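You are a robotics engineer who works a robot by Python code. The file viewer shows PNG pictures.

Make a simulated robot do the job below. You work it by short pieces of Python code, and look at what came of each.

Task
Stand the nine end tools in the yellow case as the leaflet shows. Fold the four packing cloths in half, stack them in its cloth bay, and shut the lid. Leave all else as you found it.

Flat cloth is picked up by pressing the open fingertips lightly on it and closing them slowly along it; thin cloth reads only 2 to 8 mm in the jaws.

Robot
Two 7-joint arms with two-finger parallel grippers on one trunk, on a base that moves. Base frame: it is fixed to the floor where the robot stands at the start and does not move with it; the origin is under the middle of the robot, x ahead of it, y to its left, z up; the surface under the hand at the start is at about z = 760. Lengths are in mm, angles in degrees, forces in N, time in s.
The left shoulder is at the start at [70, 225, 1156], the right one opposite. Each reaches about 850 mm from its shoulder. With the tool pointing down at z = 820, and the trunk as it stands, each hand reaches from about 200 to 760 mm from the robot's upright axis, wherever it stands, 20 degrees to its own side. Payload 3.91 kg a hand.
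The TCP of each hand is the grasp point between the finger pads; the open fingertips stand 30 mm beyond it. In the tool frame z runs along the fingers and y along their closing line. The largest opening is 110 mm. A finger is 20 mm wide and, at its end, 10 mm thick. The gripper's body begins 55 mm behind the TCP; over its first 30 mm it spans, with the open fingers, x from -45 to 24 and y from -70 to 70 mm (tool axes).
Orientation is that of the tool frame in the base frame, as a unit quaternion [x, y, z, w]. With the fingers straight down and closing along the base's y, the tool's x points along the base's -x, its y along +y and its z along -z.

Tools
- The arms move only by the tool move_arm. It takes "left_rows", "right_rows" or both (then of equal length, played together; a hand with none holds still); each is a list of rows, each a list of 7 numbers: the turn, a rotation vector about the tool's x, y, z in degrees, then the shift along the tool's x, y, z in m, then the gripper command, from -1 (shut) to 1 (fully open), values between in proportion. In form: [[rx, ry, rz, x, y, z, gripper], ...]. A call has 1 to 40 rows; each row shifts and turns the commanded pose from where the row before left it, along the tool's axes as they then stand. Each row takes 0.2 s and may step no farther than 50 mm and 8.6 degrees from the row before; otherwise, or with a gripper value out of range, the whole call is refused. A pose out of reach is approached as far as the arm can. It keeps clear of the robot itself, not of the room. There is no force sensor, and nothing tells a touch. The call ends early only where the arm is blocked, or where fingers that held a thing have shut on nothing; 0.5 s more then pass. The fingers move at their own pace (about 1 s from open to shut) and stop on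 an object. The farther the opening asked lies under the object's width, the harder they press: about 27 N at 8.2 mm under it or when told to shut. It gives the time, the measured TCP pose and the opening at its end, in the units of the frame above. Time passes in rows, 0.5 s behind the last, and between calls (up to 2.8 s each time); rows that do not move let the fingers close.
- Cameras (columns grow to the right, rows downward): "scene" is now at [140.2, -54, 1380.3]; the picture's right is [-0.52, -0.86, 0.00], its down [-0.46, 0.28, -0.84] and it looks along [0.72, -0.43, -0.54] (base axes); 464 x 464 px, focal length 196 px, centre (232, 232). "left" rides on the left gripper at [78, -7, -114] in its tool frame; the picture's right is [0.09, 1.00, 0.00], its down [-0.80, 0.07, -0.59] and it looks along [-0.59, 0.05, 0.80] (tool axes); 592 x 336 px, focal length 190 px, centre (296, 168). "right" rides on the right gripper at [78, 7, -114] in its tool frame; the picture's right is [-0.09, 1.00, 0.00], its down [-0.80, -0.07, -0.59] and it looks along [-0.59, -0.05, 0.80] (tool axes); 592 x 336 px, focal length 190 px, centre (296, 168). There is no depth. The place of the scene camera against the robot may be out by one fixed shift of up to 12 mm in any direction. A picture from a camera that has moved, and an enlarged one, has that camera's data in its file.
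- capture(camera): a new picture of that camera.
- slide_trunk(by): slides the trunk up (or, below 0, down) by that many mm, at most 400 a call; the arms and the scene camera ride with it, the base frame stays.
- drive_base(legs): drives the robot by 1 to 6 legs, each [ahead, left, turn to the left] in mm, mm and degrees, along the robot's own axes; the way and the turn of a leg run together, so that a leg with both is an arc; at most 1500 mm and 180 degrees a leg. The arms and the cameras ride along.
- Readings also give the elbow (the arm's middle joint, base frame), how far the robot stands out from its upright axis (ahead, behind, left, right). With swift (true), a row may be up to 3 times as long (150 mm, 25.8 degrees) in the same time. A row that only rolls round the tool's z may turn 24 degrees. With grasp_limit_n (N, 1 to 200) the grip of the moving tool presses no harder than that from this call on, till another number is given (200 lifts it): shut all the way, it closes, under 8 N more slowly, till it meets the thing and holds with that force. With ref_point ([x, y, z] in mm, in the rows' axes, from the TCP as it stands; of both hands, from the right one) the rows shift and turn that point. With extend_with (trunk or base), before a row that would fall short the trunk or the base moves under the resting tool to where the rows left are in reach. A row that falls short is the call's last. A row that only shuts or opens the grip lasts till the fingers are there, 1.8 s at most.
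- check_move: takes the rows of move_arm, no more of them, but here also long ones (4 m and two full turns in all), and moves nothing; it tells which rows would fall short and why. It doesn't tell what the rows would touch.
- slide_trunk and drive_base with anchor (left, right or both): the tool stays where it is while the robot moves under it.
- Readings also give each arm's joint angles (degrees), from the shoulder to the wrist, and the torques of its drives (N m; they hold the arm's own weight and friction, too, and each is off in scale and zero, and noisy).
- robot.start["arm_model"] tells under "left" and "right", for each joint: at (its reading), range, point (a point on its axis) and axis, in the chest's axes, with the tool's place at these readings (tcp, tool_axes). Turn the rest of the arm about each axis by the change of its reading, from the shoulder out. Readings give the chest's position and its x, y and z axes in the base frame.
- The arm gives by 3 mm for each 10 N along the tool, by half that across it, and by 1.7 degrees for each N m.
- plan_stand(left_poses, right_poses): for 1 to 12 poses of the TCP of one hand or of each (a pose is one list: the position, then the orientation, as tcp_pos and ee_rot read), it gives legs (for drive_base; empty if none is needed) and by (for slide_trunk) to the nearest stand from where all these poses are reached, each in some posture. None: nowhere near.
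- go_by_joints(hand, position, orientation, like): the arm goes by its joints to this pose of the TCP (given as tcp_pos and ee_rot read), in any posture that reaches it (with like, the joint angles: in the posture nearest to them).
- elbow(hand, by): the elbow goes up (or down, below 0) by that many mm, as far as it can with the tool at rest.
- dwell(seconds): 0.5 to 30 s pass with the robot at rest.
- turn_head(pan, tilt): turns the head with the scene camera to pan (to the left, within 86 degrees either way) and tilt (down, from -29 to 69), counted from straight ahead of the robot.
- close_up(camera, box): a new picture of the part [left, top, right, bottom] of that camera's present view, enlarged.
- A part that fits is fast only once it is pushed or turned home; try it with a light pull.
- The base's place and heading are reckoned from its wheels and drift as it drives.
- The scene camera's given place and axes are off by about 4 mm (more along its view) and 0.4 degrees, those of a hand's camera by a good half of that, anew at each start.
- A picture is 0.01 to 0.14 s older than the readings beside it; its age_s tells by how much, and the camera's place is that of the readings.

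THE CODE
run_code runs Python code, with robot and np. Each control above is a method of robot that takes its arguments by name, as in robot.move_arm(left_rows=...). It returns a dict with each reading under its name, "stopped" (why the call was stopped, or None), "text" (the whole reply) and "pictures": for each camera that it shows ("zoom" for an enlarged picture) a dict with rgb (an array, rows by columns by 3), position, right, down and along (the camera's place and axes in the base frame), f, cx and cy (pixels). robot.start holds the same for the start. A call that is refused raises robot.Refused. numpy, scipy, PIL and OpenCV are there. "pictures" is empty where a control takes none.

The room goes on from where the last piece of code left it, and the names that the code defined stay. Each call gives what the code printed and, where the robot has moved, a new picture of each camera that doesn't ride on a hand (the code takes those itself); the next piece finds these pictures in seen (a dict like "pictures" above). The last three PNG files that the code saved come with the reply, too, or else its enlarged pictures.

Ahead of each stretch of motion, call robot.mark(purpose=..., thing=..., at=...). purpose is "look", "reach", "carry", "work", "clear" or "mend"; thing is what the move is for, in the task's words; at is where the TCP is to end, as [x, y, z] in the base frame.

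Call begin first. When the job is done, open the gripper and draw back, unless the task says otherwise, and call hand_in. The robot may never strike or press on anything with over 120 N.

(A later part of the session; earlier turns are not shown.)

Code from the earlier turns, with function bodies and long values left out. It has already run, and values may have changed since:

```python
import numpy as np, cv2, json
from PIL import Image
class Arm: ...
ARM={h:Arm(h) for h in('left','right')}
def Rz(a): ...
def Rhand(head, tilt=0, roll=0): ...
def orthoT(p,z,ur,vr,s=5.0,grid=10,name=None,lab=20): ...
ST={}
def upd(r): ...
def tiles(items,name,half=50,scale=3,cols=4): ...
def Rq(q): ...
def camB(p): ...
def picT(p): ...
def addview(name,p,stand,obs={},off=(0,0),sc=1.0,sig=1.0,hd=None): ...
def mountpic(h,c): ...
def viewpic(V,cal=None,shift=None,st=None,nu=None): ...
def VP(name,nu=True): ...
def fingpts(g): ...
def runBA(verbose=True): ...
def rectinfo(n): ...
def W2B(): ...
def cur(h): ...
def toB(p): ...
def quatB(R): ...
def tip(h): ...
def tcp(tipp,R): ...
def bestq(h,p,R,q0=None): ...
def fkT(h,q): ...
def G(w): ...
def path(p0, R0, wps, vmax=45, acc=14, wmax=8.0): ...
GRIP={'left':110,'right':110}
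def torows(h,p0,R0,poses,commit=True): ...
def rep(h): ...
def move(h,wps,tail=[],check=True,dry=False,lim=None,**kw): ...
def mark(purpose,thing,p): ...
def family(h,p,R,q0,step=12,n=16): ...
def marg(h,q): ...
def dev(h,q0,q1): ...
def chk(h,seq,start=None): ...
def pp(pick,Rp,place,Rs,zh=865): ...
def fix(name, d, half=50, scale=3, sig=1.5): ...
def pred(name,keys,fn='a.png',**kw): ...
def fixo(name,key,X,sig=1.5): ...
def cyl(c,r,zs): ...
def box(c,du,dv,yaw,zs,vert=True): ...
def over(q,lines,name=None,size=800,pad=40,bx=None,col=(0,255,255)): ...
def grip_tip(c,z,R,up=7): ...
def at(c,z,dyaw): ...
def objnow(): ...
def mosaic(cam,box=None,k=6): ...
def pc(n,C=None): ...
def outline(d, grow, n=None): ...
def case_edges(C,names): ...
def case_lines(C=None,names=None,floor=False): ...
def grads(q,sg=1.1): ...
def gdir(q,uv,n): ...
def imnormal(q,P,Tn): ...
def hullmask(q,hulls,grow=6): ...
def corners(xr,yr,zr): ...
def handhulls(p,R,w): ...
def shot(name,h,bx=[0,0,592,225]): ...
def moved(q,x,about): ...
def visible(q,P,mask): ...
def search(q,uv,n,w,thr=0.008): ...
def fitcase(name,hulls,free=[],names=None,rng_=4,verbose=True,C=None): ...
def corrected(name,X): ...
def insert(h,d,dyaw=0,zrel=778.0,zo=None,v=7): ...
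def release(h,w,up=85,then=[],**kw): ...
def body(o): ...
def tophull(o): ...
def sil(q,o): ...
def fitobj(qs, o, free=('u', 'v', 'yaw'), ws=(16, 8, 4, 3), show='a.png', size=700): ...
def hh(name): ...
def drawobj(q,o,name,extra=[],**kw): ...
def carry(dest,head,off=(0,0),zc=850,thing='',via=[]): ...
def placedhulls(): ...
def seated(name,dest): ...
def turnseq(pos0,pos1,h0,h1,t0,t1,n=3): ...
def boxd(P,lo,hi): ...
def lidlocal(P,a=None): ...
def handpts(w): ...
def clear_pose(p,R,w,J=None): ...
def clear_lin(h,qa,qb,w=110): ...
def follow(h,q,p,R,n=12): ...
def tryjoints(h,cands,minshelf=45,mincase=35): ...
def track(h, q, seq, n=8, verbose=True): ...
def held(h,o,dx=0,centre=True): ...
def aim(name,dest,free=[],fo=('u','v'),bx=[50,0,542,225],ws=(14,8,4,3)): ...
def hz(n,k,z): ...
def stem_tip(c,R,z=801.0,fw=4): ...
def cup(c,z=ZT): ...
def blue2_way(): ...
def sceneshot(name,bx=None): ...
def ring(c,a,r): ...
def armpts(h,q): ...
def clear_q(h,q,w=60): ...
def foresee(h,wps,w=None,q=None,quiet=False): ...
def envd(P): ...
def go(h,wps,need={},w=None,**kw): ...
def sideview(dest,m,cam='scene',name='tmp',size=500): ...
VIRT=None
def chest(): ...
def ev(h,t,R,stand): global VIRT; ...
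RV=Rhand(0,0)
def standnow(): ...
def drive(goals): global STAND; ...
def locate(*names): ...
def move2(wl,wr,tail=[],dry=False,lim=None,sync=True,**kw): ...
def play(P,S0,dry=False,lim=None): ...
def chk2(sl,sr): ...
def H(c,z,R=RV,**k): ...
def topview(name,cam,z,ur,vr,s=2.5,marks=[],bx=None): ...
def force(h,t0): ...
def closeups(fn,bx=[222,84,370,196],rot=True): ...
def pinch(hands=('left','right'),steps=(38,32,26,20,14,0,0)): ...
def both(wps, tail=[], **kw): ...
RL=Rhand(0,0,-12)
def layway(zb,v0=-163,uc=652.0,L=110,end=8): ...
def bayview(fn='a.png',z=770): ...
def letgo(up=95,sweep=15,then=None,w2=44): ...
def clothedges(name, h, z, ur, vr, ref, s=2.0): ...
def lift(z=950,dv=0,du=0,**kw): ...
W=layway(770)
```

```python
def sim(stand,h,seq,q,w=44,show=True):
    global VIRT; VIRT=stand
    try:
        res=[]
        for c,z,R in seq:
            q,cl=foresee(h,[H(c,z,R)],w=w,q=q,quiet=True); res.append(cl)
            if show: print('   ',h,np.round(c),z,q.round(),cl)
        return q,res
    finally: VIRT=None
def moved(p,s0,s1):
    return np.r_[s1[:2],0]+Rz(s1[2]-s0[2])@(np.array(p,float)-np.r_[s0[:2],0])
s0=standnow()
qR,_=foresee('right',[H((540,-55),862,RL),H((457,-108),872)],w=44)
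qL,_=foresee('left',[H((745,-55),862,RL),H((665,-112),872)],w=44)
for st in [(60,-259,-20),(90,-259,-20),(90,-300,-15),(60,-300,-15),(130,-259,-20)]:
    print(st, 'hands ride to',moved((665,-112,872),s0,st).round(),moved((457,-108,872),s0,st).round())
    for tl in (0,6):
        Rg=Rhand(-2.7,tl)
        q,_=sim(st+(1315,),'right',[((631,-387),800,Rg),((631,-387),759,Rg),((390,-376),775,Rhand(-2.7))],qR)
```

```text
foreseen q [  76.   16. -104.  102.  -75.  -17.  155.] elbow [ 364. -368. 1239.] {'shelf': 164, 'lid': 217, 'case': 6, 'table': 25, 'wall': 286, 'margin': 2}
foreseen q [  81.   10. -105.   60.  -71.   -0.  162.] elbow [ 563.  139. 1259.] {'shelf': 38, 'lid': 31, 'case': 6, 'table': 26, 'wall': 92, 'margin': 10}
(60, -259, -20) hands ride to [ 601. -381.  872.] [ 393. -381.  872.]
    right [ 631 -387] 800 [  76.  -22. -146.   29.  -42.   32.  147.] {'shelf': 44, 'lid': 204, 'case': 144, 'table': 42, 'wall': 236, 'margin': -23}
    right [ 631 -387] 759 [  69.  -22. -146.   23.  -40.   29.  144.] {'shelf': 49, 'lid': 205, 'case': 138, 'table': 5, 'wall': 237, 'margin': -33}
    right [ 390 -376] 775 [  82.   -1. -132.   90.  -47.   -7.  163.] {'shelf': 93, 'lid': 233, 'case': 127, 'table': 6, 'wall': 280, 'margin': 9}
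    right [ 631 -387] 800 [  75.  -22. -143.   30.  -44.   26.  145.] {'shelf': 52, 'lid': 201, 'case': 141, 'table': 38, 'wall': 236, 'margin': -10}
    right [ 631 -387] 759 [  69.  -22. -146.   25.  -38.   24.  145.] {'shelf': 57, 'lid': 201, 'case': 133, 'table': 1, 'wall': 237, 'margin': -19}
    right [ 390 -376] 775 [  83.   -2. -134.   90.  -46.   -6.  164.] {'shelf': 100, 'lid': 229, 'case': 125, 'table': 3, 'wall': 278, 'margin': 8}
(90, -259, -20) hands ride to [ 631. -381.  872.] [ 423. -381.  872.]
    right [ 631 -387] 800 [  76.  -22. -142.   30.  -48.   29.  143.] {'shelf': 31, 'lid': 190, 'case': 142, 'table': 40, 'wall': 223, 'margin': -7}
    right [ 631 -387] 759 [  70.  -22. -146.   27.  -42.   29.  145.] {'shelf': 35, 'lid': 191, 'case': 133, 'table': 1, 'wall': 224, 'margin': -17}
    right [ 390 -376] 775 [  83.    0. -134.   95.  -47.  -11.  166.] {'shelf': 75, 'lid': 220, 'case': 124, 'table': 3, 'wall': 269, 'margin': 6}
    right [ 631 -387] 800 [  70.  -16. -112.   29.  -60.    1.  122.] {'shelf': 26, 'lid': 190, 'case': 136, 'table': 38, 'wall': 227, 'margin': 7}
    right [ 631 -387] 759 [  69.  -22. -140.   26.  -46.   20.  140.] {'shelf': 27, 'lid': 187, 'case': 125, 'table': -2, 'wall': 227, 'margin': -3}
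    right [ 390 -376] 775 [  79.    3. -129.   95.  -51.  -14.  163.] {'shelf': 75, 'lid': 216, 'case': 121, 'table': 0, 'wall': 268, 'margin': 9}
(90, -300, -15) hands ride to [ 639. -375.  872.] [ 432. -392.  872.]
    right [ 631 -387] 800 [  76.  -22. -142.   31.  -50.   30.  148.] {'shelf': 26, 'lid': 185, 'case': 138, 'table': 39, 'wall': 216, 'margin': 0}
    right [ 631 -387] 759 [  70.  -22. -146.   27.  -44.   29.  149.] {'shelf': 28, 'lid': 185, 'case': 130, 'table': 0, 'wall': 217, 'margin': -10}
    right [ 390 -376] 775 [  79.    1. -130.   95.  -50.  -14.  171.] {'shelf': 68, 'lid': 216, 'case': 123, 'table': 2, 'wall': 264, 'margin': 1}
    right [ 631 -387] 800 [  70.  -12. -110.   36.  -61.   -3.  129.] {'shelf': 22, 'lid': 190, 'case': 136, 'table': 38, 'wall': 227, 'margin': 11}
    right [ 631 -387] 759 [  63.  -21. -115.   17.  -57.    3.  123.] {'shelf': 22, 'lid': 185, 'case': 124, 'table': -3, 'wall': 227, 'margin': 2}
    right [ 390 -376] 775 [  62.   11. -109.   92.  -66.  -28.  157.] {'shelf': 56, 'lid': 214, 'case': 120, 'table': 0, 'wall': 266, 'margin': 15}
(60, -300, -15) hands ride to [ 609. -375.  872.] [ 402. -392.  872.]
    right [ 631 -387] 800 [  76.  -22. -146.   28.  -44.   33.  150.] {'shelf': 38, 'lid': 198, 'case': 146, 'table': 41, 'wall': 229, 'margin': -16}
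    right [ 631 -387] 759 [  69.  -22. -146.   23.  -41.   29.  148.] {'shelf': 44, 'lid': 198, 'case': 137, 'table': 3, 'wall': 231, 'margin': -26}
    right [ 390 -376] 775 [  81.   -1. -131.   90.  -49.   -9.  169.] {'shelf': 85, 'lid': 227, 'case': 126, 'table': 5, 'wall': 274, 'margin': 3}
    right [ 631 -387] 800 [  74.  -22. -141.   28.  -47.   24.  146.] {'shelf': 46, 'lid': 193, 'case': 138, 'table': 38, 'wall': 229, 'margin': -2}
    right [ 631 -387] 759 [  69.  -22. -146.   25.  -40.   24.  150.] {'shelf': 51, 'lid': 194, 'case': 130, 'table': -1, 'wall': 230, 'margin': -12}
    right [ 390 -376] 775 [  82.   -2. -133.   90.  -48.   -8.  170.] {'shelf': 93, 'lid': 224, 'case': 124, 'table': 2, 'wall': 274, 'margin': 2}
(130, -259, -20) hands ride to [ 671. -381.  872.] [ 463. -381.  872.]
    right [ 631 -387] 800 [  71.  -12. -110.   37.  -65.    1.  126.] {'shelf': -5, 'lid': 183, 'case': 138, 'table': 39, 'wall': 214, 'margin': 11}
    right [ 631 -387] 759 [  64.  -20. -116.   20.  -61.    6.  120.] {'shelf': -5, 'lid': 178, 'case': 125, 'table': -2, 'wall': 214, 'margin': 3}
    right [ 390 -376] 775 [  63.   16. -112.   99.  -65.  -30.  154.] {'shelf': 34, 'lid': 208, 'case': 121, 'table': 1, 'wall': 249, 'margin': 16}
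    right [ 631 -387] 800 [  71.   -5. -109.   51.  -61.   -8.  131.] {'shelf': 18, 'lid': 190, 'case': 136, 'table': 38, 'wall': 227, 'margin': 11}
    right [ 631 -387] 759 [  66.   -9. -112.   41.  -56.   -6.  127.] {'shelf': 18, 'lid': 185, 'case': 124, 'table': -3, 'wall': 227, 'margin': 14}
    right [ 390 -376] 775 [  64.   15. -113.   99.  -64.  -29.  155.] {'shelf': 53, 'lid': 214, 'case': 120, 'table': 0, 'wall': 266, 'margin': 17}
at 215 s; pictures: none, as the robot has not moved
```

```python
s0=standnow()
wl=[H((742,-55),866,RL,r=30,w=44),H((575,30),880)]
wr=[H((540,-55),866,RL,r=30,w=44),H((500,-150),880,Rhand(-2,3))]
qR,_=foresee('right',wr,w=44); qL,_=foresee('left',wl,w=44)
for st in [(122,-260,-20),(110,-260,-20)]:
    print(st,'ride',moved((575,30,880),s0,st).round(),moved((500,-150,880),s0,st).round())
    Rg=Rhand(-2.7,6); Rv=Rhand(-2.7)
    q,_=sim(st+(1314,),'right',[((620,-387),830,Rg),((631,-387),759,Rg),((375,-375),768,Rv),((375,-375),950,RV)],qR)
    q2,_=sim(st+(1314,),'left',[((585,-385),850,Rv),((585,-385),759,Rv),((583,-375),950,RV)],qL)
    s2=(127,20,-21,1314)
    sim(s2,'right',[((548,-112),950,RL),((548,-172),889,RL),((548,-52),781,RL)],q,w=0)
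    sim(s2,'left',[((756,-112),950,RL),((756,-172),889,RL),((756,-52),781,RL)],q2,w=0)
```

```text
foreseen q [  79.   20. -103.   99.  -73.  -16.  149.] elbow [ 352. -390. 1253.] {'shelf': 136, 'lid': 217, 'case': 6, 'table': 26, 'wall': 286, 'margin': 1}
foreseen q [ 73.  42. -96. 104. -76. -16. 171.] elbow [ 552.  307. 1243.] {'shelf': 134, 'lid': 32, 'case': 7, 'table': 26, 'wall': 92, 'margin': 1}
(122, -260, -20) ride [ 570. -242.  880.] [ 498. -423.  880.]
    right [ 620 -387] 830 [  74.   -3. -107.   58.  -64.   -9.  134.] {'shelf': 29, 'lid': 203, 'case': 151, 'table': 68, 'wall': 238, 'margin': 13}
    right [ 631 -387] 759 [  66.  -12. -112.   37.  -56.   -5.  125.] {'shelf': 23, 'lid': 185, 'case': 124, 'table': -3, 'wall': 227, 'margin': 11}
    right [ 375 -375] 768 [  63.   15. -114.   99.  -63.  -30.  155.] {'shelf': 57, 'lid': 216, 'case': 119, 'table': -1, 'wall': 268, 'margin': 17}
    right [ 375 -375] 950 [ 81.  20. -98. 123. -83. -12. 171.] {'shelf': 216, 'lid': 402, 'case': 151, 'table': 37, 'wall': 436, 'margin': -11}
    left [ 585 -385] 850 [ 72.  15. -97.  75. -74. -13. 166.] {'shelf': 25, 'lid': 209, 'case': 70, 'table': 89, 'wall': 242, 'margin': 1}
    left [ 585 -385] 759 [  64.   10. -102.   60.  -63.  -14.  158.] {'shelf': 22, 'lid': 212, 'case': 123, 'table': -2, 'wall': 242, 'margin': 7}
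    left [ 583 -375] 950 [ 81.  21. -92.  85. -83.  -6. 171.] {'shelf': 19, 'lid': 216, 'case': 131, 'table': 30, 'wall': 236, 'margin': -15}
    right [ 548 -112] 950 [  93.   -4. -108.   81.  -83.    1.  154.] {'shelf': 98, 'lid': 250, 'case': 125, 'table': 186, 'wall': 299, 'margin': 1}
    right [ 548 -172] 889 [  88.    3. -115.   80.  -75.   -4.  148.] {'shelf': 90, 'lid': 236, 'case': 69, 'table': 126, 'wall': 293, 'margin': 2}
    right [548 -52] 781 [  69.  -22. -120.   47.  -71.   -7.  144.] {'shelf': 111, 'lid': 213, 'case': 20, 'table': 18, 'wall': 289, 'margin': 1}
    left [ 756 -112] 950 [ 83.  16. -94.  49. -72.   6. 144.] {'shelf': 39, 'lid': 55, 'case': 128, 'table': 185, 'wall': 89, 'margin': 3}
    left [ 756 -172] 889 [  78.   -9. -112.   12.  -64.   24.  140.] {'shelf': 24, 'lid': 31, 'case': 69, 'table': 126, 'wall': 88, 'margin': 10}
    left [756 -52] 781 [ 67.  14. -97.  33. -56.   7. 131.] {'shelf': 44, 'lid': 19, 'case': 20, 'table': 18, 'wall': 88, 'margin': 17}
(110, -260, -20) ride [ 558. -242.  880.] [ 486. -423.  880.]
    right [ 620 -387] 830 [  74.   -5. -107.   53.  -64.   -7.  132.] {'shelf': 31, 'lid': 203, 'case': 151, 'table': 68, 'wall': 238, 'margin': 13}
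    right [ 631 -387] 759 [  65.  -16. -113.   29.  -56.   -1.  122.] {'shelf': 26, 'lid': 185, 'case': 124, 'table': -3, 'wall': 227, 'margin': 7}
    right [ 375 -375] 768 [  63.   14. -113.   97.  -63.  -29.  154.] {'shelf': 59, 'lid': 216, 'case': 119, 'table': -1, 'wall': 268, 'margin': 17}
    right [ 375 -375] 950 [ 82.  18. -98. 121. -83. -11. 171.] {'shelf': 218, 'lid': 402, 'case': 151, 'table': 37, 'wall': 438, 'margin': -7}
    left [ 585 -385] 850 [ 73.  15. -97.  72. -74. -12. 164.] {'shelf': 26, 'lid': 215, 'case': 70, 'table': 89, 'wall': 243, 'margin': 1}
    left [ 585 -385] 759 [  65.    9. -103.   58.  -63.  -12.  156.] {'shelf': 23, 'lid': 212, 'case': 123, 'table': -2, 'wall': 243, 'margin': 9}
    left [ 583 -375] 950 [ 82.  20. -93.  84. -83.  -5. 171.] {'shelf': 24, 'lid': 216, 'case': 131, 'table': 30, 'wall': 242, 'margin': -10}
    right [ 548 -112] 950 [  93.   -4. -108.   81.  -83.    1.  154.] {'shelf': 98, 'lid': 250, 'case': 125, 'table': 187, 'wall': 299, 'margin': 1}
    right [ 548 -172] 889 [  88.    3. -115.   80.  -75.   -4.  148.] {'shelf': 90, 'lid': 236, 'case': 69, 'table': 126, 'wall': 293, 'margin': 2}
    right [548 -52] 781 [  69.  -22. -120.   47.  -71.   -7.  144.] {'shelf': 111, 'lid': 213, 'case': 20, 'table': 18, 'wall': 289, 'margin': 1}
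    left [ 756 -112] 950 [ 84.  16. -94.  50. -72.   6. 145.] {'shelf': 37, 'lid': 55, 'case': 128, 'table': 186, 'wall': 89, 'margin': 3}
    left [ 756 -172] 889 [  78.   -9. -112.   13.  -64.   24.  141.] {'shelf': 24, 'lid': 31, 'case': 69, 'table': 126, 'wall': 88, 'margin': 11}
    left [756 -52] 781 [ 67.  14. -98.  33. -56.   8. 132.] {'shelf': 44, 'lid': 19, 'case': 20, 'table': 18, 'wall': 88, 'margin': 18}
at 215 s; pictures: none, as the robot has not moved
```

```python
for hd in (-10,0,10):
    q,c=foresee('left',[H((742,-55),866,RL),H((578,60),880,Rhand(hd,2))],w=44)
wl=[H((742,-55),866,RL,r=30,w=44),H((578,60),880,Rhand(-10,2))]
wr=[H((540,-55),866,RL,r=30,w=44),H((505,-125),875,Rhand(-2,5))]
foresee('right',wr,w=44)
```

```text
foreseen q [  82.   47. -108.  109.  -69.  -15.  161.] elbow [ 550.  329. 1276.] {'shelf': 134, 'lid': 32, 'case': 7, 'table': 26, 'wall': 92, 'margin': 11}
foreseen q [  80.   47. -106.  109.  -70.  -16.  171.] elbow [ 549.  329. 1271.] {'shelf': 134, 'lid': 32, 'case': 7, 'table': 26, 'wall': 92, 'margin': 1}
foreseen q [ 55.  49. -74. 106. -83. -26. 171.] elbow [ 515.  349. 1195.] {'shelf': 134, 'lid': 32, 'case': 7, 'table': 26, 'wall': 92, 'margin': -9}
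foreseen q [  78.   17. -104.   98.  -71.  -18.  151.] elbow [ 363. -373. 1248.] {'shelf': 144, 'lid': 217, 'case': 6, 'table': 26, 'wall': 286, 'margin': 1}
at 215 s; pictures: none, as the robot has not moved
```

```python
mark('clear','orange packing cloth',(505,-125,905))
letgo(then={'left':wl,'right':wr})
a=topview('bayO','right',773,(490,820),(-215,15),2.5); Image.fromarray(a).save('a.png')
```

```text
16 rows: right hand would fall short: row 4 (row 4: the arm would meet the robot's body; short by 4.0 mm and 0.0 degrees; another posture of the arm reaches the last pose; with extend_with the robot looks for a place from which the rows are in reach)
at 215 s; pictures: scene, a.png
```

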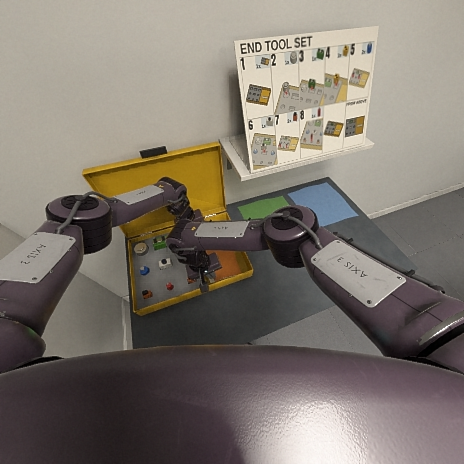

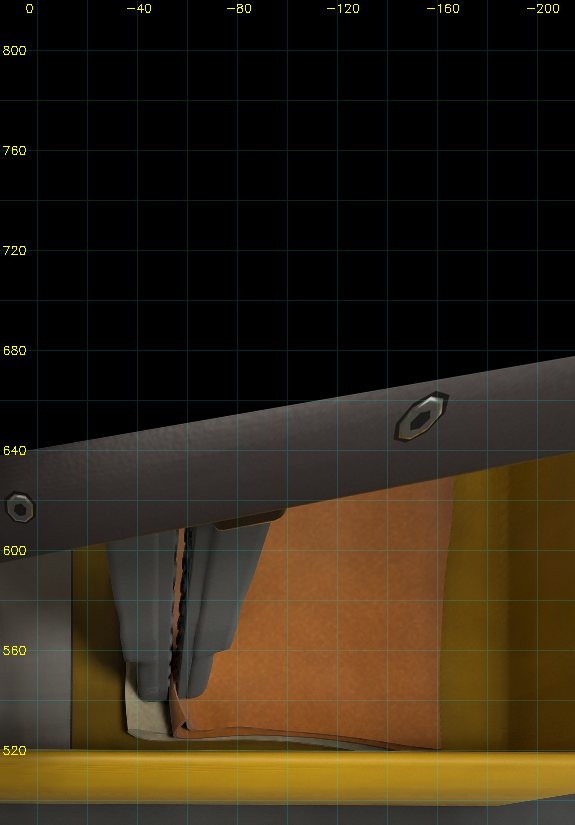

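```python
R9=Rhand(0,0,-9); R7=Rhand(0,0,-7)
def letgo(sweep=14,then=None,dry=False):
    P={};S0={}
    for h in ARM:
        S0[h]=cur(h); p,R=S0[h]
        wp=[dict(p=p+[0,sweep,7],R=R9,v=6,r=4,w=16),dict(p=p+[0,sweep+1,30],R=R7,v=12,r=10)]+then[h]
        P[h]=[(p,R,16)]+path(p,R,wp,vmax=35,acc=10)
    n=max(len(x) for x in P.values())
    for h in P: P[h]+=[P[h][-1]]*(n-len(P[h]))
    return play(P,S0,dry)
wl=[H((742,-50),866,R7,r=30,w=44),H((578,60),880,Rhand(-10,2))]
wr=[H((540,-55),866,R7,r=30,w=44),H((505,-125),875,Rhand(-2,5))]
q,c=foresee('left',[H((756,-36),785,R9),H((756,-35),808,R7)]+wl,w=30)
q,c=foresee('right',[H((548,-36),785,R9),H((548,-35),808,R7)]+wr,w=30)
r=letgo(then={'left':wl,'right':wr})
if r is not None:
    a=topview('bayO2','right',773,(490,820),(-215,15),2.5); Image.fromarray(a).save('a.png')
```

```text
foreseen q [  82.   47. -108.  109.  -68.  -15.  161.] elbow [ 551.  328. 1277.] {'shelf': 128, 'lid': 19, 'case': -3, 'table': 15, 'wall': 89, 'margin': 11}
foreseen q [  78.   16. -104.   98.  -71.  -18.  152.] elbow [ 363. -373. 1249.] {'shelf': 142, 'lid': 214, 'case': -3, 'table': 14, 'wall': 284, 'margin': 4}
16 rows; stopped: None t 219.2
left tip [576.8  60.3 880.3] head -10.1 tilt 1.9 roll 0.0 w 44.2 q [  82.   48. -108.  110.  -68.  -15.  161.] elbow [ 545.  329. 1279.] chest z 1314.0
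right tip [ 504.9 -125.5  875.2] head -1.7 tilt 4.9 roll -0.2 w 44.4 q [  81.   15. -107.   98.  -70.  -16.  153.] elbow [ 365. -371. 1261.] chest z 1314.0
at 219 s; pictures: scene, a.png
```

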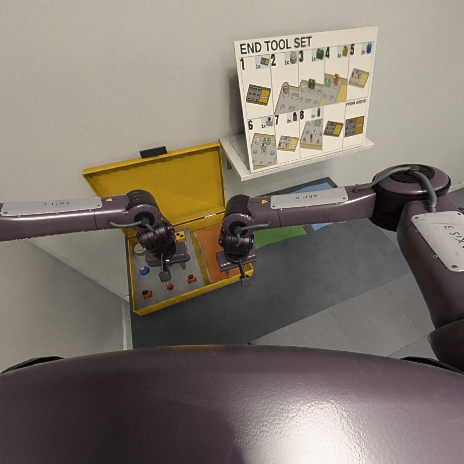

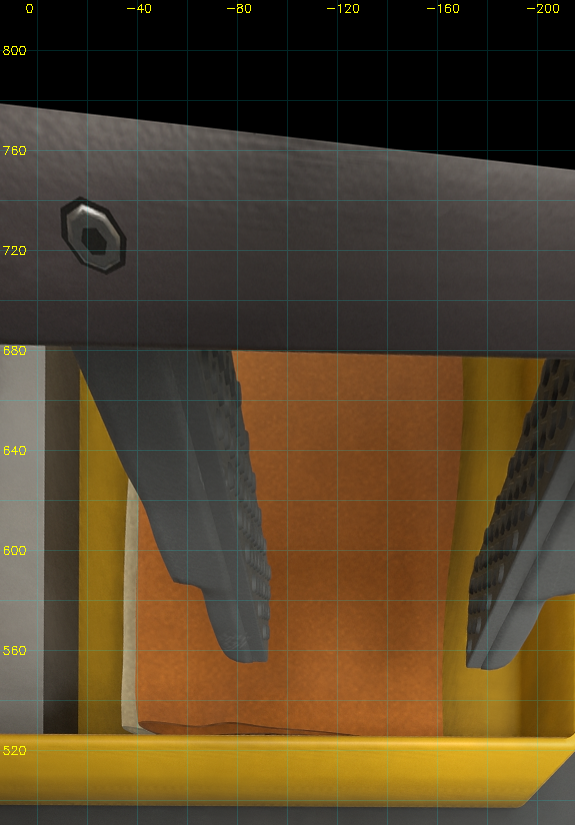

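```python
mark('reach','green packing cloth',(500,-400,905))
drive([(122,-265,-20)])
q=sceneshot('S54',[60,90,400,330])
pred('S54',['foamBR','yBR','p6BL','shelfFL','cFR','cBR','gcl','gFL','gFR','bNL','bNR','bFR'],half=40,scale=3,cols=6)
```

```text
drove [[  95. -268.    1.]] None t 221.7 stand [ 124.2 -271.9  -20.1]
['foamBR', 'yBR', 'p6BL', 'shelfFL', 'cFR', 'cBR', 'gcl', 'gFL', 'gFR', 'bNL', 'bNR', 'bFR']
at 222 s; pictures: scene, a.png
```

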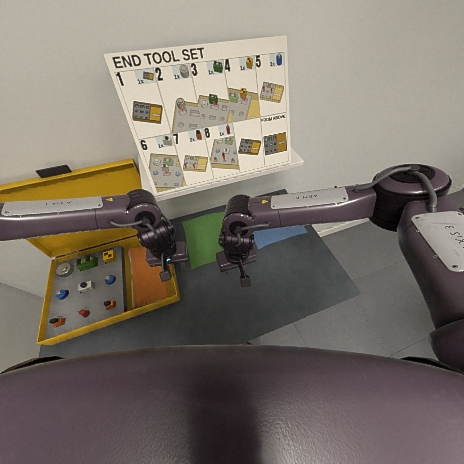

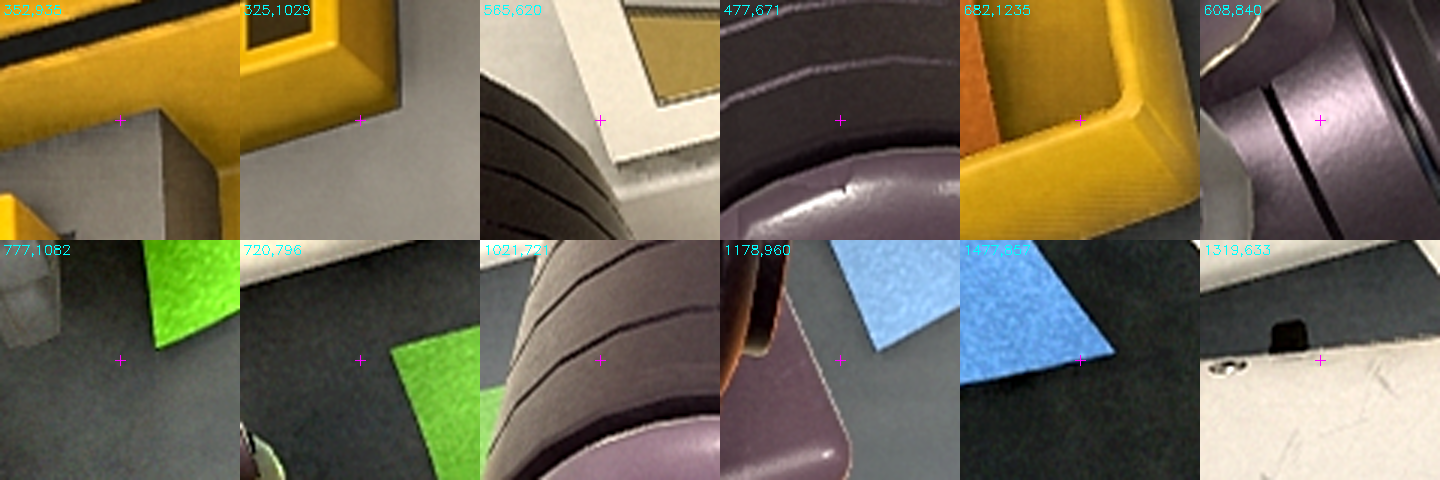

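```python
fix('S54',{'foamBR':(159,109),'yBR':(401,107),'p6BL':(659,106),'gcl':(157,349),'gFL':(391,349),'bNL':(878,351),'bNR':(1116,353)},half=40); locate('S54')
print(tip('left'),tip('right'))
span,ends,vis=clothedges('G1','right',761,(560,720),(-560,-220),(625,-470),s=3)
Image.fromarray(vis).save('a.png')
for u in (612,620,630,640): print(u,np.round(span(u),1),np.mean(span(u)))
for v in (-300,-350,-386,-420,-480): print(v,np.round(ends(v),1))
```

```text
stand offset [0.81 4.89 0.16] rms 0.42 stand [ 124.1 -263.8  -20. ]
[ 572.  -224.   880.5] [ 501.  -409.6  875.1]
612 [-263.3 -481.7] -372.5
620 [-264.3 -482.3] -373.3333333333333
630 [-265.3 -489.7] -377.5
640 [-266.3 -493.7] -380.0
-300 [609.3 690.7]
-350 [687.7 689.7]
-386 [605.7 689.3]
-420 [605.3 689. ]
-480 [610.7 687.3]
at 222 s; pictures: a.png
```

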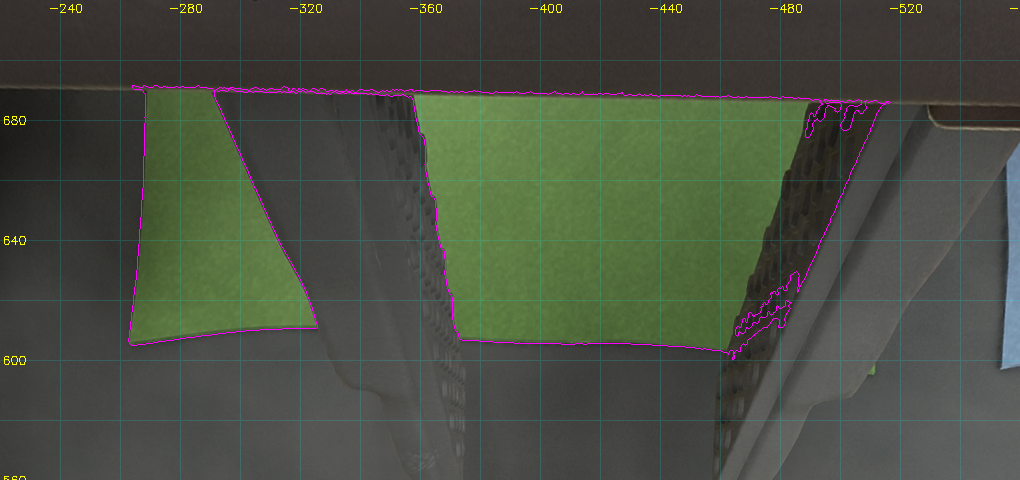

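```python
N=(628,-388.5); Rg=Rhand(-2.5,6)
mark('reach','green packing cloth',(626,-388,790))
tq0=np.array(ST['right_joint torques']) if 'right_joint torques' in ST else None
print([k for k in ST if 'right' in k])
go('right',[H((620,-389),812,Rg,r=25),H(N,769,Rg,v=14,r=3),H(N,759.6,Rg,v=4)],vmax=30)
span,ends,vis=clothedges('G2','right',761,(560,700),(-560,-220),(640,-470),s=3)
Image.fromarray(vis).save('a.png')
for u in (608,612,620,630,640): print(u,np.round(span(u),1),np.mean(span(u)))
```

```text
['right_tcp_pos', 'right_ee_rot', 'right_width', 'right_joint angles', 'right_joint torques', 'right_elbow', "right joints allow a turn about the tool's z of"]
foreseen q [  68.  -10. -115.   42.  -55.   -4.  129.] elbow [ 391. -523. 1196.] {'shelf': 26, 'lid': 188, 'case': 126, 'table': -2, 'wall': 230, 'margin': 13}
12 rows; stopped: None t 224.4
right tip [ 628.6 -387.9  762.1] head -2.4 tilt 6.2 roll 0.1 w 44.2 q [  68.  -10. -114.   43.  -56.   -5.  130.] elbow [ 388. -528. 1198.] chest z 1314.2
   clear now {'shelf': 31, 'lid': 188, 'case': 123, 'table': 2, 'wall': 232}
608 [-263.  -510.7] -386.83333333333337
612 [-263.7 -510.7] -387.1666666666667
620 [-264.7 -511. ] -387.83333333333337
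630 [-265.7 -511.3] -388.5
640 [-266.3 -512. ] -389.16666666666663
at 224 s; pictures: scene, a.png
```

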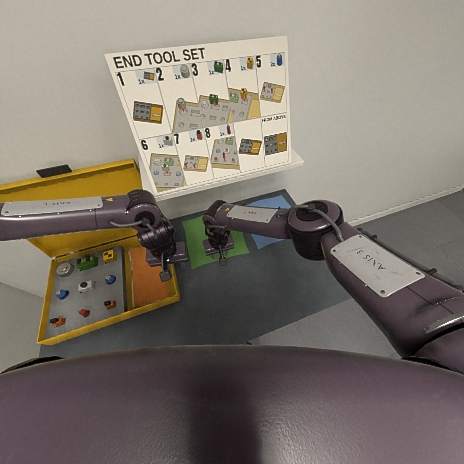

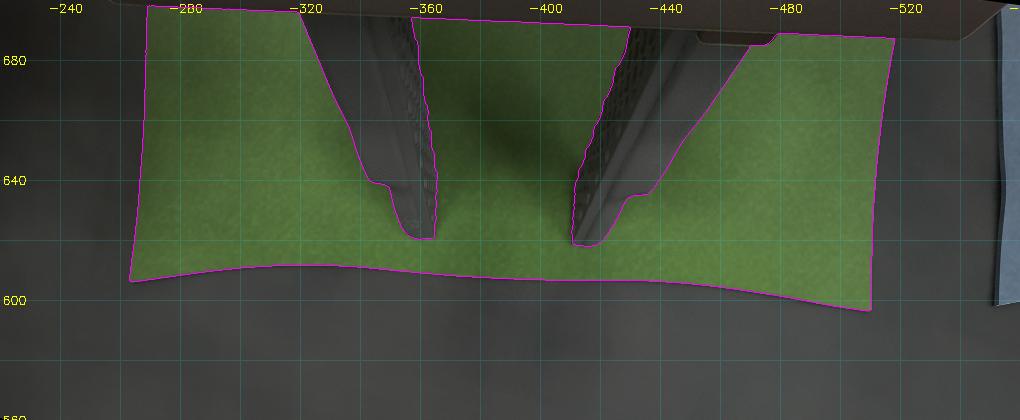

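```python
mark('work','green packing cloth',(626,-388,790))
pinch(('right',),steps=(34,24,14,0))
a=topview('G3','right',761,(560,700),(-560,-220),3); Image.fromarray(a).save('a.png')
```

```text
stopped None 231.0
right tip [ 628.9 -386.7  762.1] head -2.4 tilt 6.2 roll 0.1 w 5.5 q [  68.  -10. -114.   43.  -56.   -5.  130.] elbow [ 388. -527. 1198.] chest z 1314.0
at 231 s; pictures: scene, a.png
```

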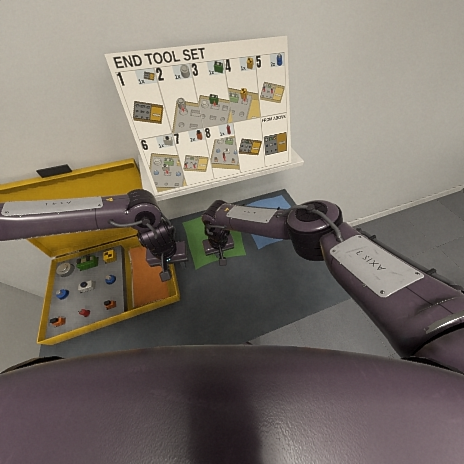

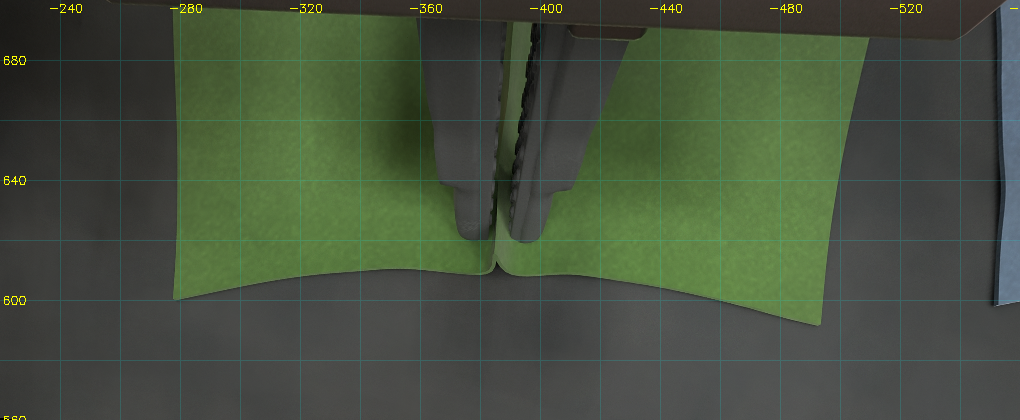

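```python
mark('carry','green packing cloth',(366,-376,797))
Rv=Rhand(-2)
r=go('right',[H((624,-387),767,Rg,v=8,r=4),H((466,-381),767,Rv,v=22)],vmax=24,acc=5)
if r is not None and ST['right_width']>1.2:
    drive([(24,-260,-20)])
    q=sceneshot('S55',[60,90,400,330])
    pred('S55',['foamBR','yBR','p6BL','shelfFL','cFR','cBR','h1','h2','bNL','bNR','bFR','bFL'],half=40,scale=3,cols=6)
```

```text
foreseen q [  68.    8. -113.   84.  -61.  -19.  147.] elbow [ 364. -614. 1195.] {'shelf': 30, 'lid': 188, 'case': 122, 'table': 2, 'wall': 232, 'margin': 13}
11 rows; stopped: None t 233.7
right tip [ 464.9 -381.6  764.8] head -2.2 tilt 0.0 roll -0.2 w 2.2 q [  68.    8. -114.   84.  -61.  -20.  148.] elbow [ 363. -615. 1194.] chest z 1313.8
   clear now {'shelf': 142, 'lid': 317, 'case': 120, 'table': 5, 'wall': 361}
drove [[-95. -31.   0.]] None t 235.4 stand [  21.1 -254.7  -19.8]
['foamBR', 'yBR', 'p6BL', 'shelfFL', 'cFR', 'cBR', 'h1', 'h2', 'bNL', 'bNR', 'bFR', 'bFL']
at 236 s; pictures: scene, a.png
```

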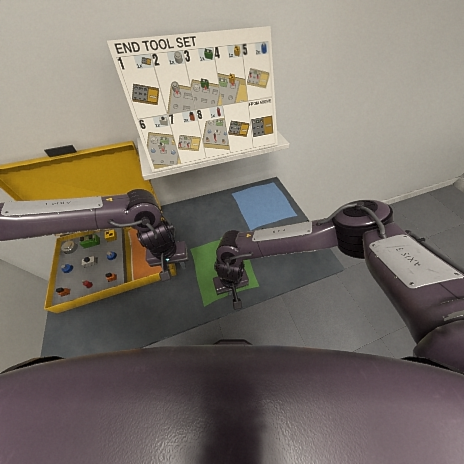

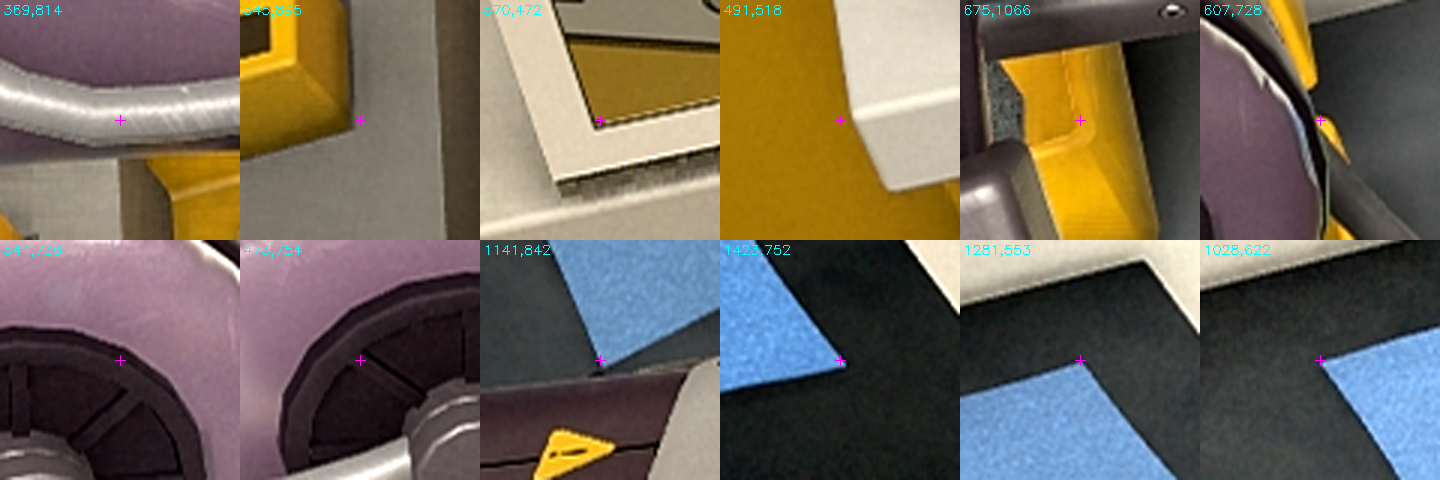

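```python
fix('S55',{'yBR':(354,129),'p6BL':(596,129),'bNL':(604,369),'bNR':(847,367),'bFR':(1081,364),'bFL':(1321,364)},half=40); locate('S55')
print(tip('left'),tip('right'))
a=orthoT(VP('S55'),761,(320,640),(-540,-220),2,grid=20,lab=40)
b=topview('G4','left',761,(320,640),(-540,-220),2,bx=[200,0,592,260])
Image.fromarray(np.hstack([a,b])).save('a.png')
```

```text
stand offset [2.55 4.08 0.16] rms 0.41 stand [  22.9 -255.6  -19.8]
[ 469.6 -217.9  880.6] [ 362.5 -377.2  764.8]
at 236 s; pictures: a.png
```

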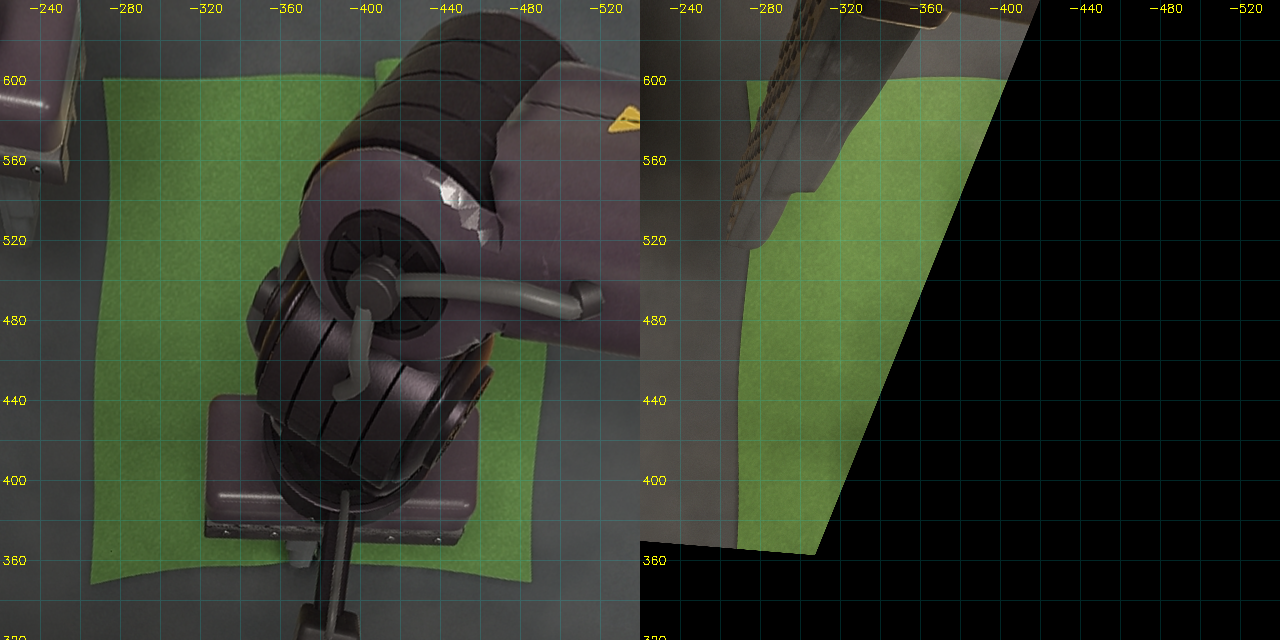

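```python
mark('reach','green packing cloth',(577,-390,790))
go('left',[H((572,-388),835,Rhand(-3))],vmax=35)
span,ends,vis=clothedges('G5','left',761,(480,660),(-560,-220),(560,-300),s=3)
Image.fromarray(vis).save('a.png')
for u in (540,560,575,585,595): print(u,np.round(span(u),1),np.mean(span(u)))
for v in (-300,-350,-386,-420,-480): print(v,np.round(ends(v),1))
```

```text
foreseen q [  77.    6. -108.   50.  -67.    2.  153.] elbow [ 444. -157. 1239.] {'shelf': 58, 'lid': 235, 'case': 54, 'table': 74, 'wall': 275, 'margin': 10}
8 rows; stopped: None t 237.6
left tip [ 572.4 -389.3  834.9] head -3.1 tilt 0.3 roll -0.0 w 44.2 q [  77.    7. -106.   52.  -68.   -0.  154.] elbow [ 444. -153. 1240.] chest z 1314.0
   clear now {'shelf': 59, 'lid': 236, 'case': 156, 'table': 75, 'wall': 276}
540 [-278.  -491.7] -384.83333333333337
560 [-277.7 -489.3] -383.5
575 [-276.7 -487.7] -382.1666666666667
585 [-276.  -486.7] -381.33333333333337
595 [-275. -486.] -380.5
-300 [480.  599.3]
-350 [480.  600.7]
-386 [480.  601.3]
-420 [480. 607.]
-480 [480.  599.7]
at 238 s; pictures: scene, a.png
```

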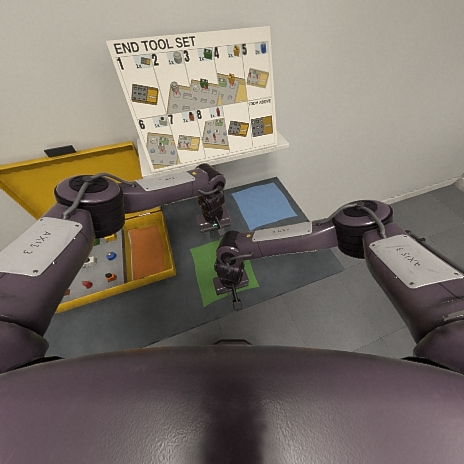

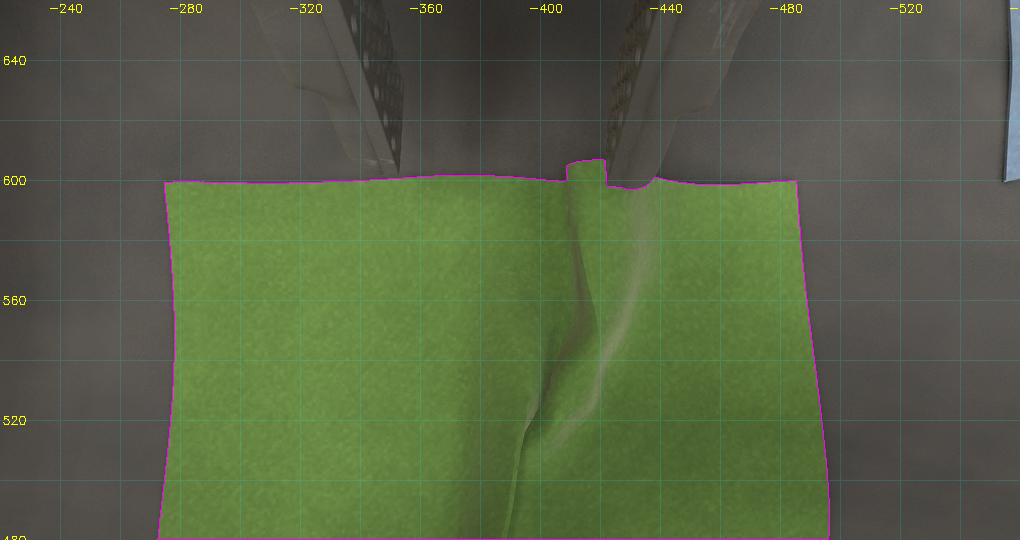

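```python
mark('work','green packing cloth',(580,-425,790))
R0=Rhand(0); c=(582,-424)
r=go('left',[H(c,790,R0,r=15,w=56),H(c,768,R0,v=14,r=3),H(c,759.3,R0,v=4)],vmax=30,tail=[])
r=upd(robot.move_arm(left_rows=[[0,0,0,0,0,0,G(w)] for w in (75,93)])); GRIP['left']=93; rep('left')
span,ends,vis=clothedges('G6','left',761,(500,660),(-560,-220),(560,-300),s=3)
Image.fromarray(vis).save('a.png')
for u in (540,560,575,585,595): print(u,np.round(span(u),1),np.mean(span(u)))
```

```text
foreseen q [  66.  -18. -146.   14.  -48.   35.  167.] elbow [ 368. -252. 1184.] {'shelf': 54, 'lid': 237, 'case': 158, 'table': -1, 'wall': 263, 'margin': 0}
7 rows; stopped: None t 241.4
left tip [ 583.  -424.1  761.4] head 0.0 tilt -0.2 roll -0.0 w 56.2 q [ 48.  -7. -30.  24. -42. -64.  84.] elbow [ 366. -195. 1129.] chest z 1314.4
   clear now {'shelf': 71, 'lid': 239, 'case': 162, 'table': 3, 'wall': 260}
left tip [ 583.7 -425.3  761.4] head -0.1 tilt 0.1 roll -0.1 w 92.6 q [ 48.  -7. -30.  24. -42. -64.  84.] elbow [ 365. -194. 1128.] chest z 1314.2
540 [-276.7 -501.7] -389.1666666666667
560 [-276.7 -501.3] -389.0
575 [-275.7 -501.3] -388.5
585 [-275.  -501.7] -388.33333333333337
595 [-274.  -473.7] -373.8333333333333
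at 243 s; pictures: scene, a.png
```

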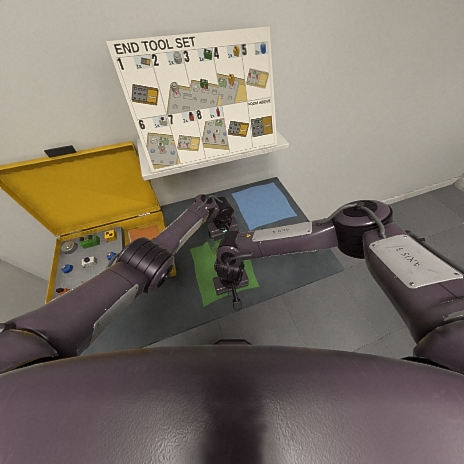

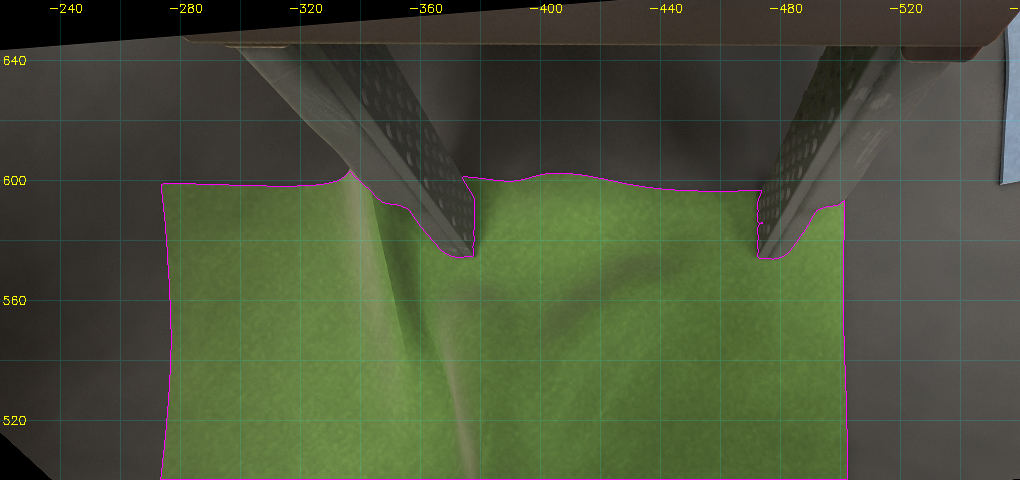

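```python
st=standnow()+(1314,)
q=np.array(ST['left_joint angles'])
q1,_=sim(st,'left',[((580,-400),785,R0),((578,-380),759,R0),((572,-378),950,RV)],q,w=36)
s2=(127,20,-21,1314)
sim(s2,'left',[((756,-112),950,RL),((756,-172),889,RL),((756,-52),781,RL)],q1,w=0)
print(ARM['left'].rng)
p,R=cur('left')
for qq in family('left',tcp((580,-395,785),R0),R0,q,step=14,n=14): print(qq.round(),fkT('left',qq)[2][3].round(),round(marg('left',qq)))
```

```text
left [ 580 -400] 785 [ 43.  -3. -27.  36. -52. -70.  92.] {'shelf': 59, 'lid': 229, 'case': 145, 'table': 7, 'wall': 260, 'margin': 17}
    left [ 578 -380] 759 [ 41.  -1. -29.  36. -50. -66.  90.] {'shelf': 61, 'lid': 216, 'case': 119, 'table': -2, 'wall': 262, 'margin': 20}
    left [ 572 -378] 950 [  31.  -18.    4.   75.  -48. -114.   71.] {'shelf': 44, 'lid': 221, 'case': 128, 'table': 30, 'wall': 263, 'margin': 1}
    left [ 756 -112] 950 [  42.  -12.   14.   60.  -47. -100.   64.] {'shelf': 28, 'lid': 55, 'case': 128, 'table': 187, 'wall': 90, 'margin': 3}
    left [ 756 -172] 889 [ 48.  -9.  -1.  40. -36. -81.  64.] {'shelf': 26, 'lid': 31, 'case': 69, 'table': 126, 'wall': 90, 'margin': 12}
    left [756 -52] 781 [ 36.   2.   1.  42. -40. -70.  58.] {'shelf': 46, 'lid': 19, 'case': 20, 'table': 18, 'wall': 90, 'margin': 16}
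[[ -66.  170.]
 [ -23.  147.]
 [-147.  147.]
 [   2.  144.]
 [ -84.   84.]
 [-115.  115.]
 [-172.  172.]]
[ 39. -23.   1.  37.  57. -68. -21.] [ 303. -246. 1111.] 0
[ 37. -21.  -4.  39.  53. -72. -15.] [ 300. -236. 1101.] 2
[ 34. -18.  -9.  43.  46. -76.  -7.] [ 297. -223. 1090.] 5
[ 32. -16. -13.  46.  38. -79.   2.] [ 295. -211. 1081.] 7
[ 31. -14. -15.  49.  28. -81.  11.] [ 294. -199. 1074.] 9
[ 30. -12. -15.  51.  19. -83.  21.] [ 295. -190. 1070.] 11
[ 29. -10. -16.  52.   9. -83.  30.] [ 297. -182. 1067.] 13
[ 30.  -9. -16.  53.  -2. -83.  40.] [ 301. -175. 1066.] 14
[ 30.  -8. -16.  52. -12. -83.  49.] [ 307. -170. 1068.] 15
[ 32.  -6. -16.  51. -22. -82.  58.] [ 315. -167. 1071.] 17
[ 34.  -5. -17.  48. -32. -81.  68.] [ 325. -164. 1076.] 18
[ 36.  -4. -18.  45. -40. -78.  77.] [ 336. -162. 1084.] 19
[ 39.  -3. -22.  42. -48. -75.  86.] [ 350. -161. 1094.] 20
[ 43.  -2. -26.  38. -55. -70.  94.] [ 363. -161. 1106.] 21
[ 46.  -1. -33.  34. -60. -64. 102.] [ 376. -163. 1120.] 22
[ 50.  -0. -41.  31. -64. -56. 108.] [ 386. -166. 1133.] 20
[ 54.  -0. -49.  29. -66. -48. 114.] [ 394. -171. 1146.] 18
[ 57.  -0. -58.  27. -68. -40. 119.] [ 400. -177. 1158.] 16
[ 59.  -1. -68.  26. -69. -31. 124.] [ 404. -182. 1168.] 15
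[ 62.  -1. -77.  26. -69. -23. 129.] [ 407. -187. 1177.] 15
[ 64.  -2. -87.  26. -68. -15. 134.] [ 410. -191. 1185.] 16
[ 67.  -2. -96.  28. -67.  -6. 140.] [ 412. -194. 1193.] 17
[  69.   -2. -106.   30.  -65.    1.  146.] [ 415. -196. 1202.] 19
[  72.   -3. -115.   33.  -61.    8.  152.] [ 419. -197. 1211.] 20
[  74.   -3. -123.   37.  -57.   14.  159.] [ 422. -200. 1222.] 13
[  77.   -4. -131.   40.  -52.   20.  166.] [ 424. -203. 1234.] 6
[  79.   -5. -138.   43.  -47.   24.  172.] [ 425. -207. 1244.] 0
at 243 s; pictures: none, as the robot has not moved
```

```python
wp=[H((582,-422),776,R0,v=8,r=8),H((578,-381),778,R0,v=20,w=38)]
go('left',wp,vmax=25)
span,ends,vis=clothedges('G7','left',761,(500,660),(-560,-220),(560,-300),s=3)
Image.fromarray(vis).save('a.png')
for u in (540,560,575,585,595): print(u,np.round(span(u),1),np.mean(span(u)))
closeups([('left',[190,60,400,180])]) if False else None
```

```text
foreseen q [ 40.   0. -26.  41. -56. -70.  94.] elbow [ 358. -150. 1097.] {'shelf': 62, 'lid': 219, 'case': 121, 'table': 4, 'wall': 260, 'margin': 16}
5 rows; stopped: None t 244.2
left tip [ 576.1 -378.6  775.7] head 0.3 tilt -0.3 roll 0.1 w 37.7 q [ 39.   0. -25.  43. -57. -71.  95.] elbow [ 352. -146. 1093.] chest z 1314.2
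   clear now {'shelf': 64, 'lid': 220, 'case': 120, 'table': 16, 'wall': 267}
540 [-276.7 -501.7] -389.1666666666667
560 [-276.7 -501. ] -388.83333333333337
575 [-275.7 -501.3] -388.5
585 [-275.  -501.3] -388.16666666666663
595 [-274.  -501.7] -387.83333333333337
at 244 s; pictures: scene, a.png
```

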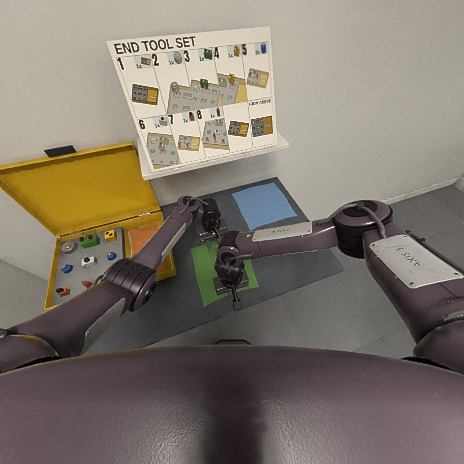

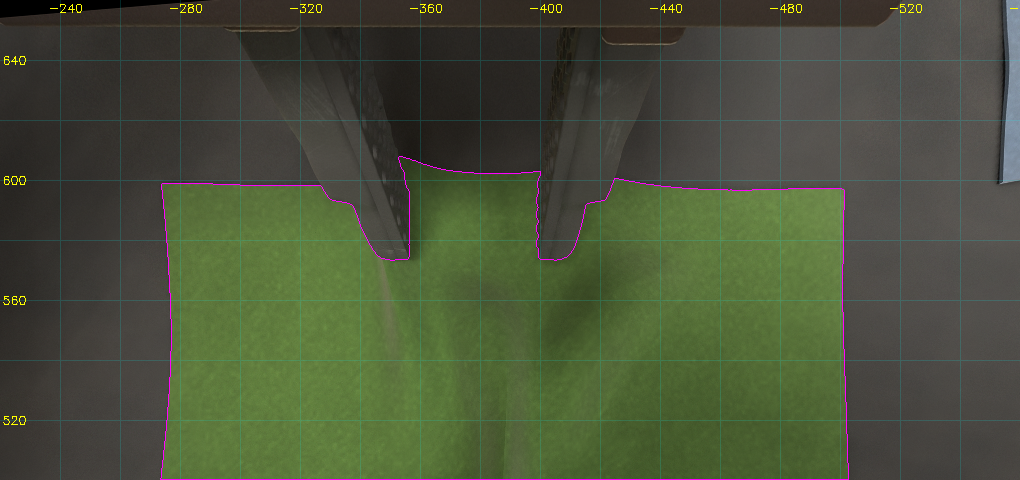

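```python
mark('work','green packing cloth',(578,-381,790))
F=(578,-381)
print(chk('left',[((578,-381,759),R0),((576,-380,850),RV),((576,-379,951),RV)]))
go('left',[H(F,767,R0,v=8,r=3),H(F,758.8,R0,v=4)],vmax=20)
a=topview('G8','left',761,(500,660),(-560,-220),3)
pinch(('left',),steps=(28,20,12,0))
b=topview('G9','left',761,(500,660),(-560,-220),3); Image.fromarray(np.vstack([a,b])).save('a.png')
```

```text
every row is in reach
foreseen q [ 41.  -0. -28.  38. -51. -67.  91.] elbow [ 360. -152. 1098.] {'shelf': 64, 'lid': 217, 'case': 120, 'table': -2, 'wall': 264, 'margin': 23}
4 rows; stopped: None t 245.3
left tip [ 577.8 -381.3  761.4] head -0.3 tilt 0.2 roll 0.1 w 37.7 q [ 40.   0. -28.  39. -52. -68.  91.] elbow [ 355. -151. 1097.] chest z 1314.3
   clear now {'shelf': 72, 'lid': 218, 'case': 119, 'table': 2, 'wall': 267}
stopped None 252.3
left tip [ 579.  -381.7  761.3] head -0.0 tilt 0.3 roll -0.0 w 2.6 q [ 40.   0. -28.  40. -52. -68.  91.] elbow [ 355. -151. 1096.] chest z 1314.2
at 252 s; pictures: scene, a.png
```

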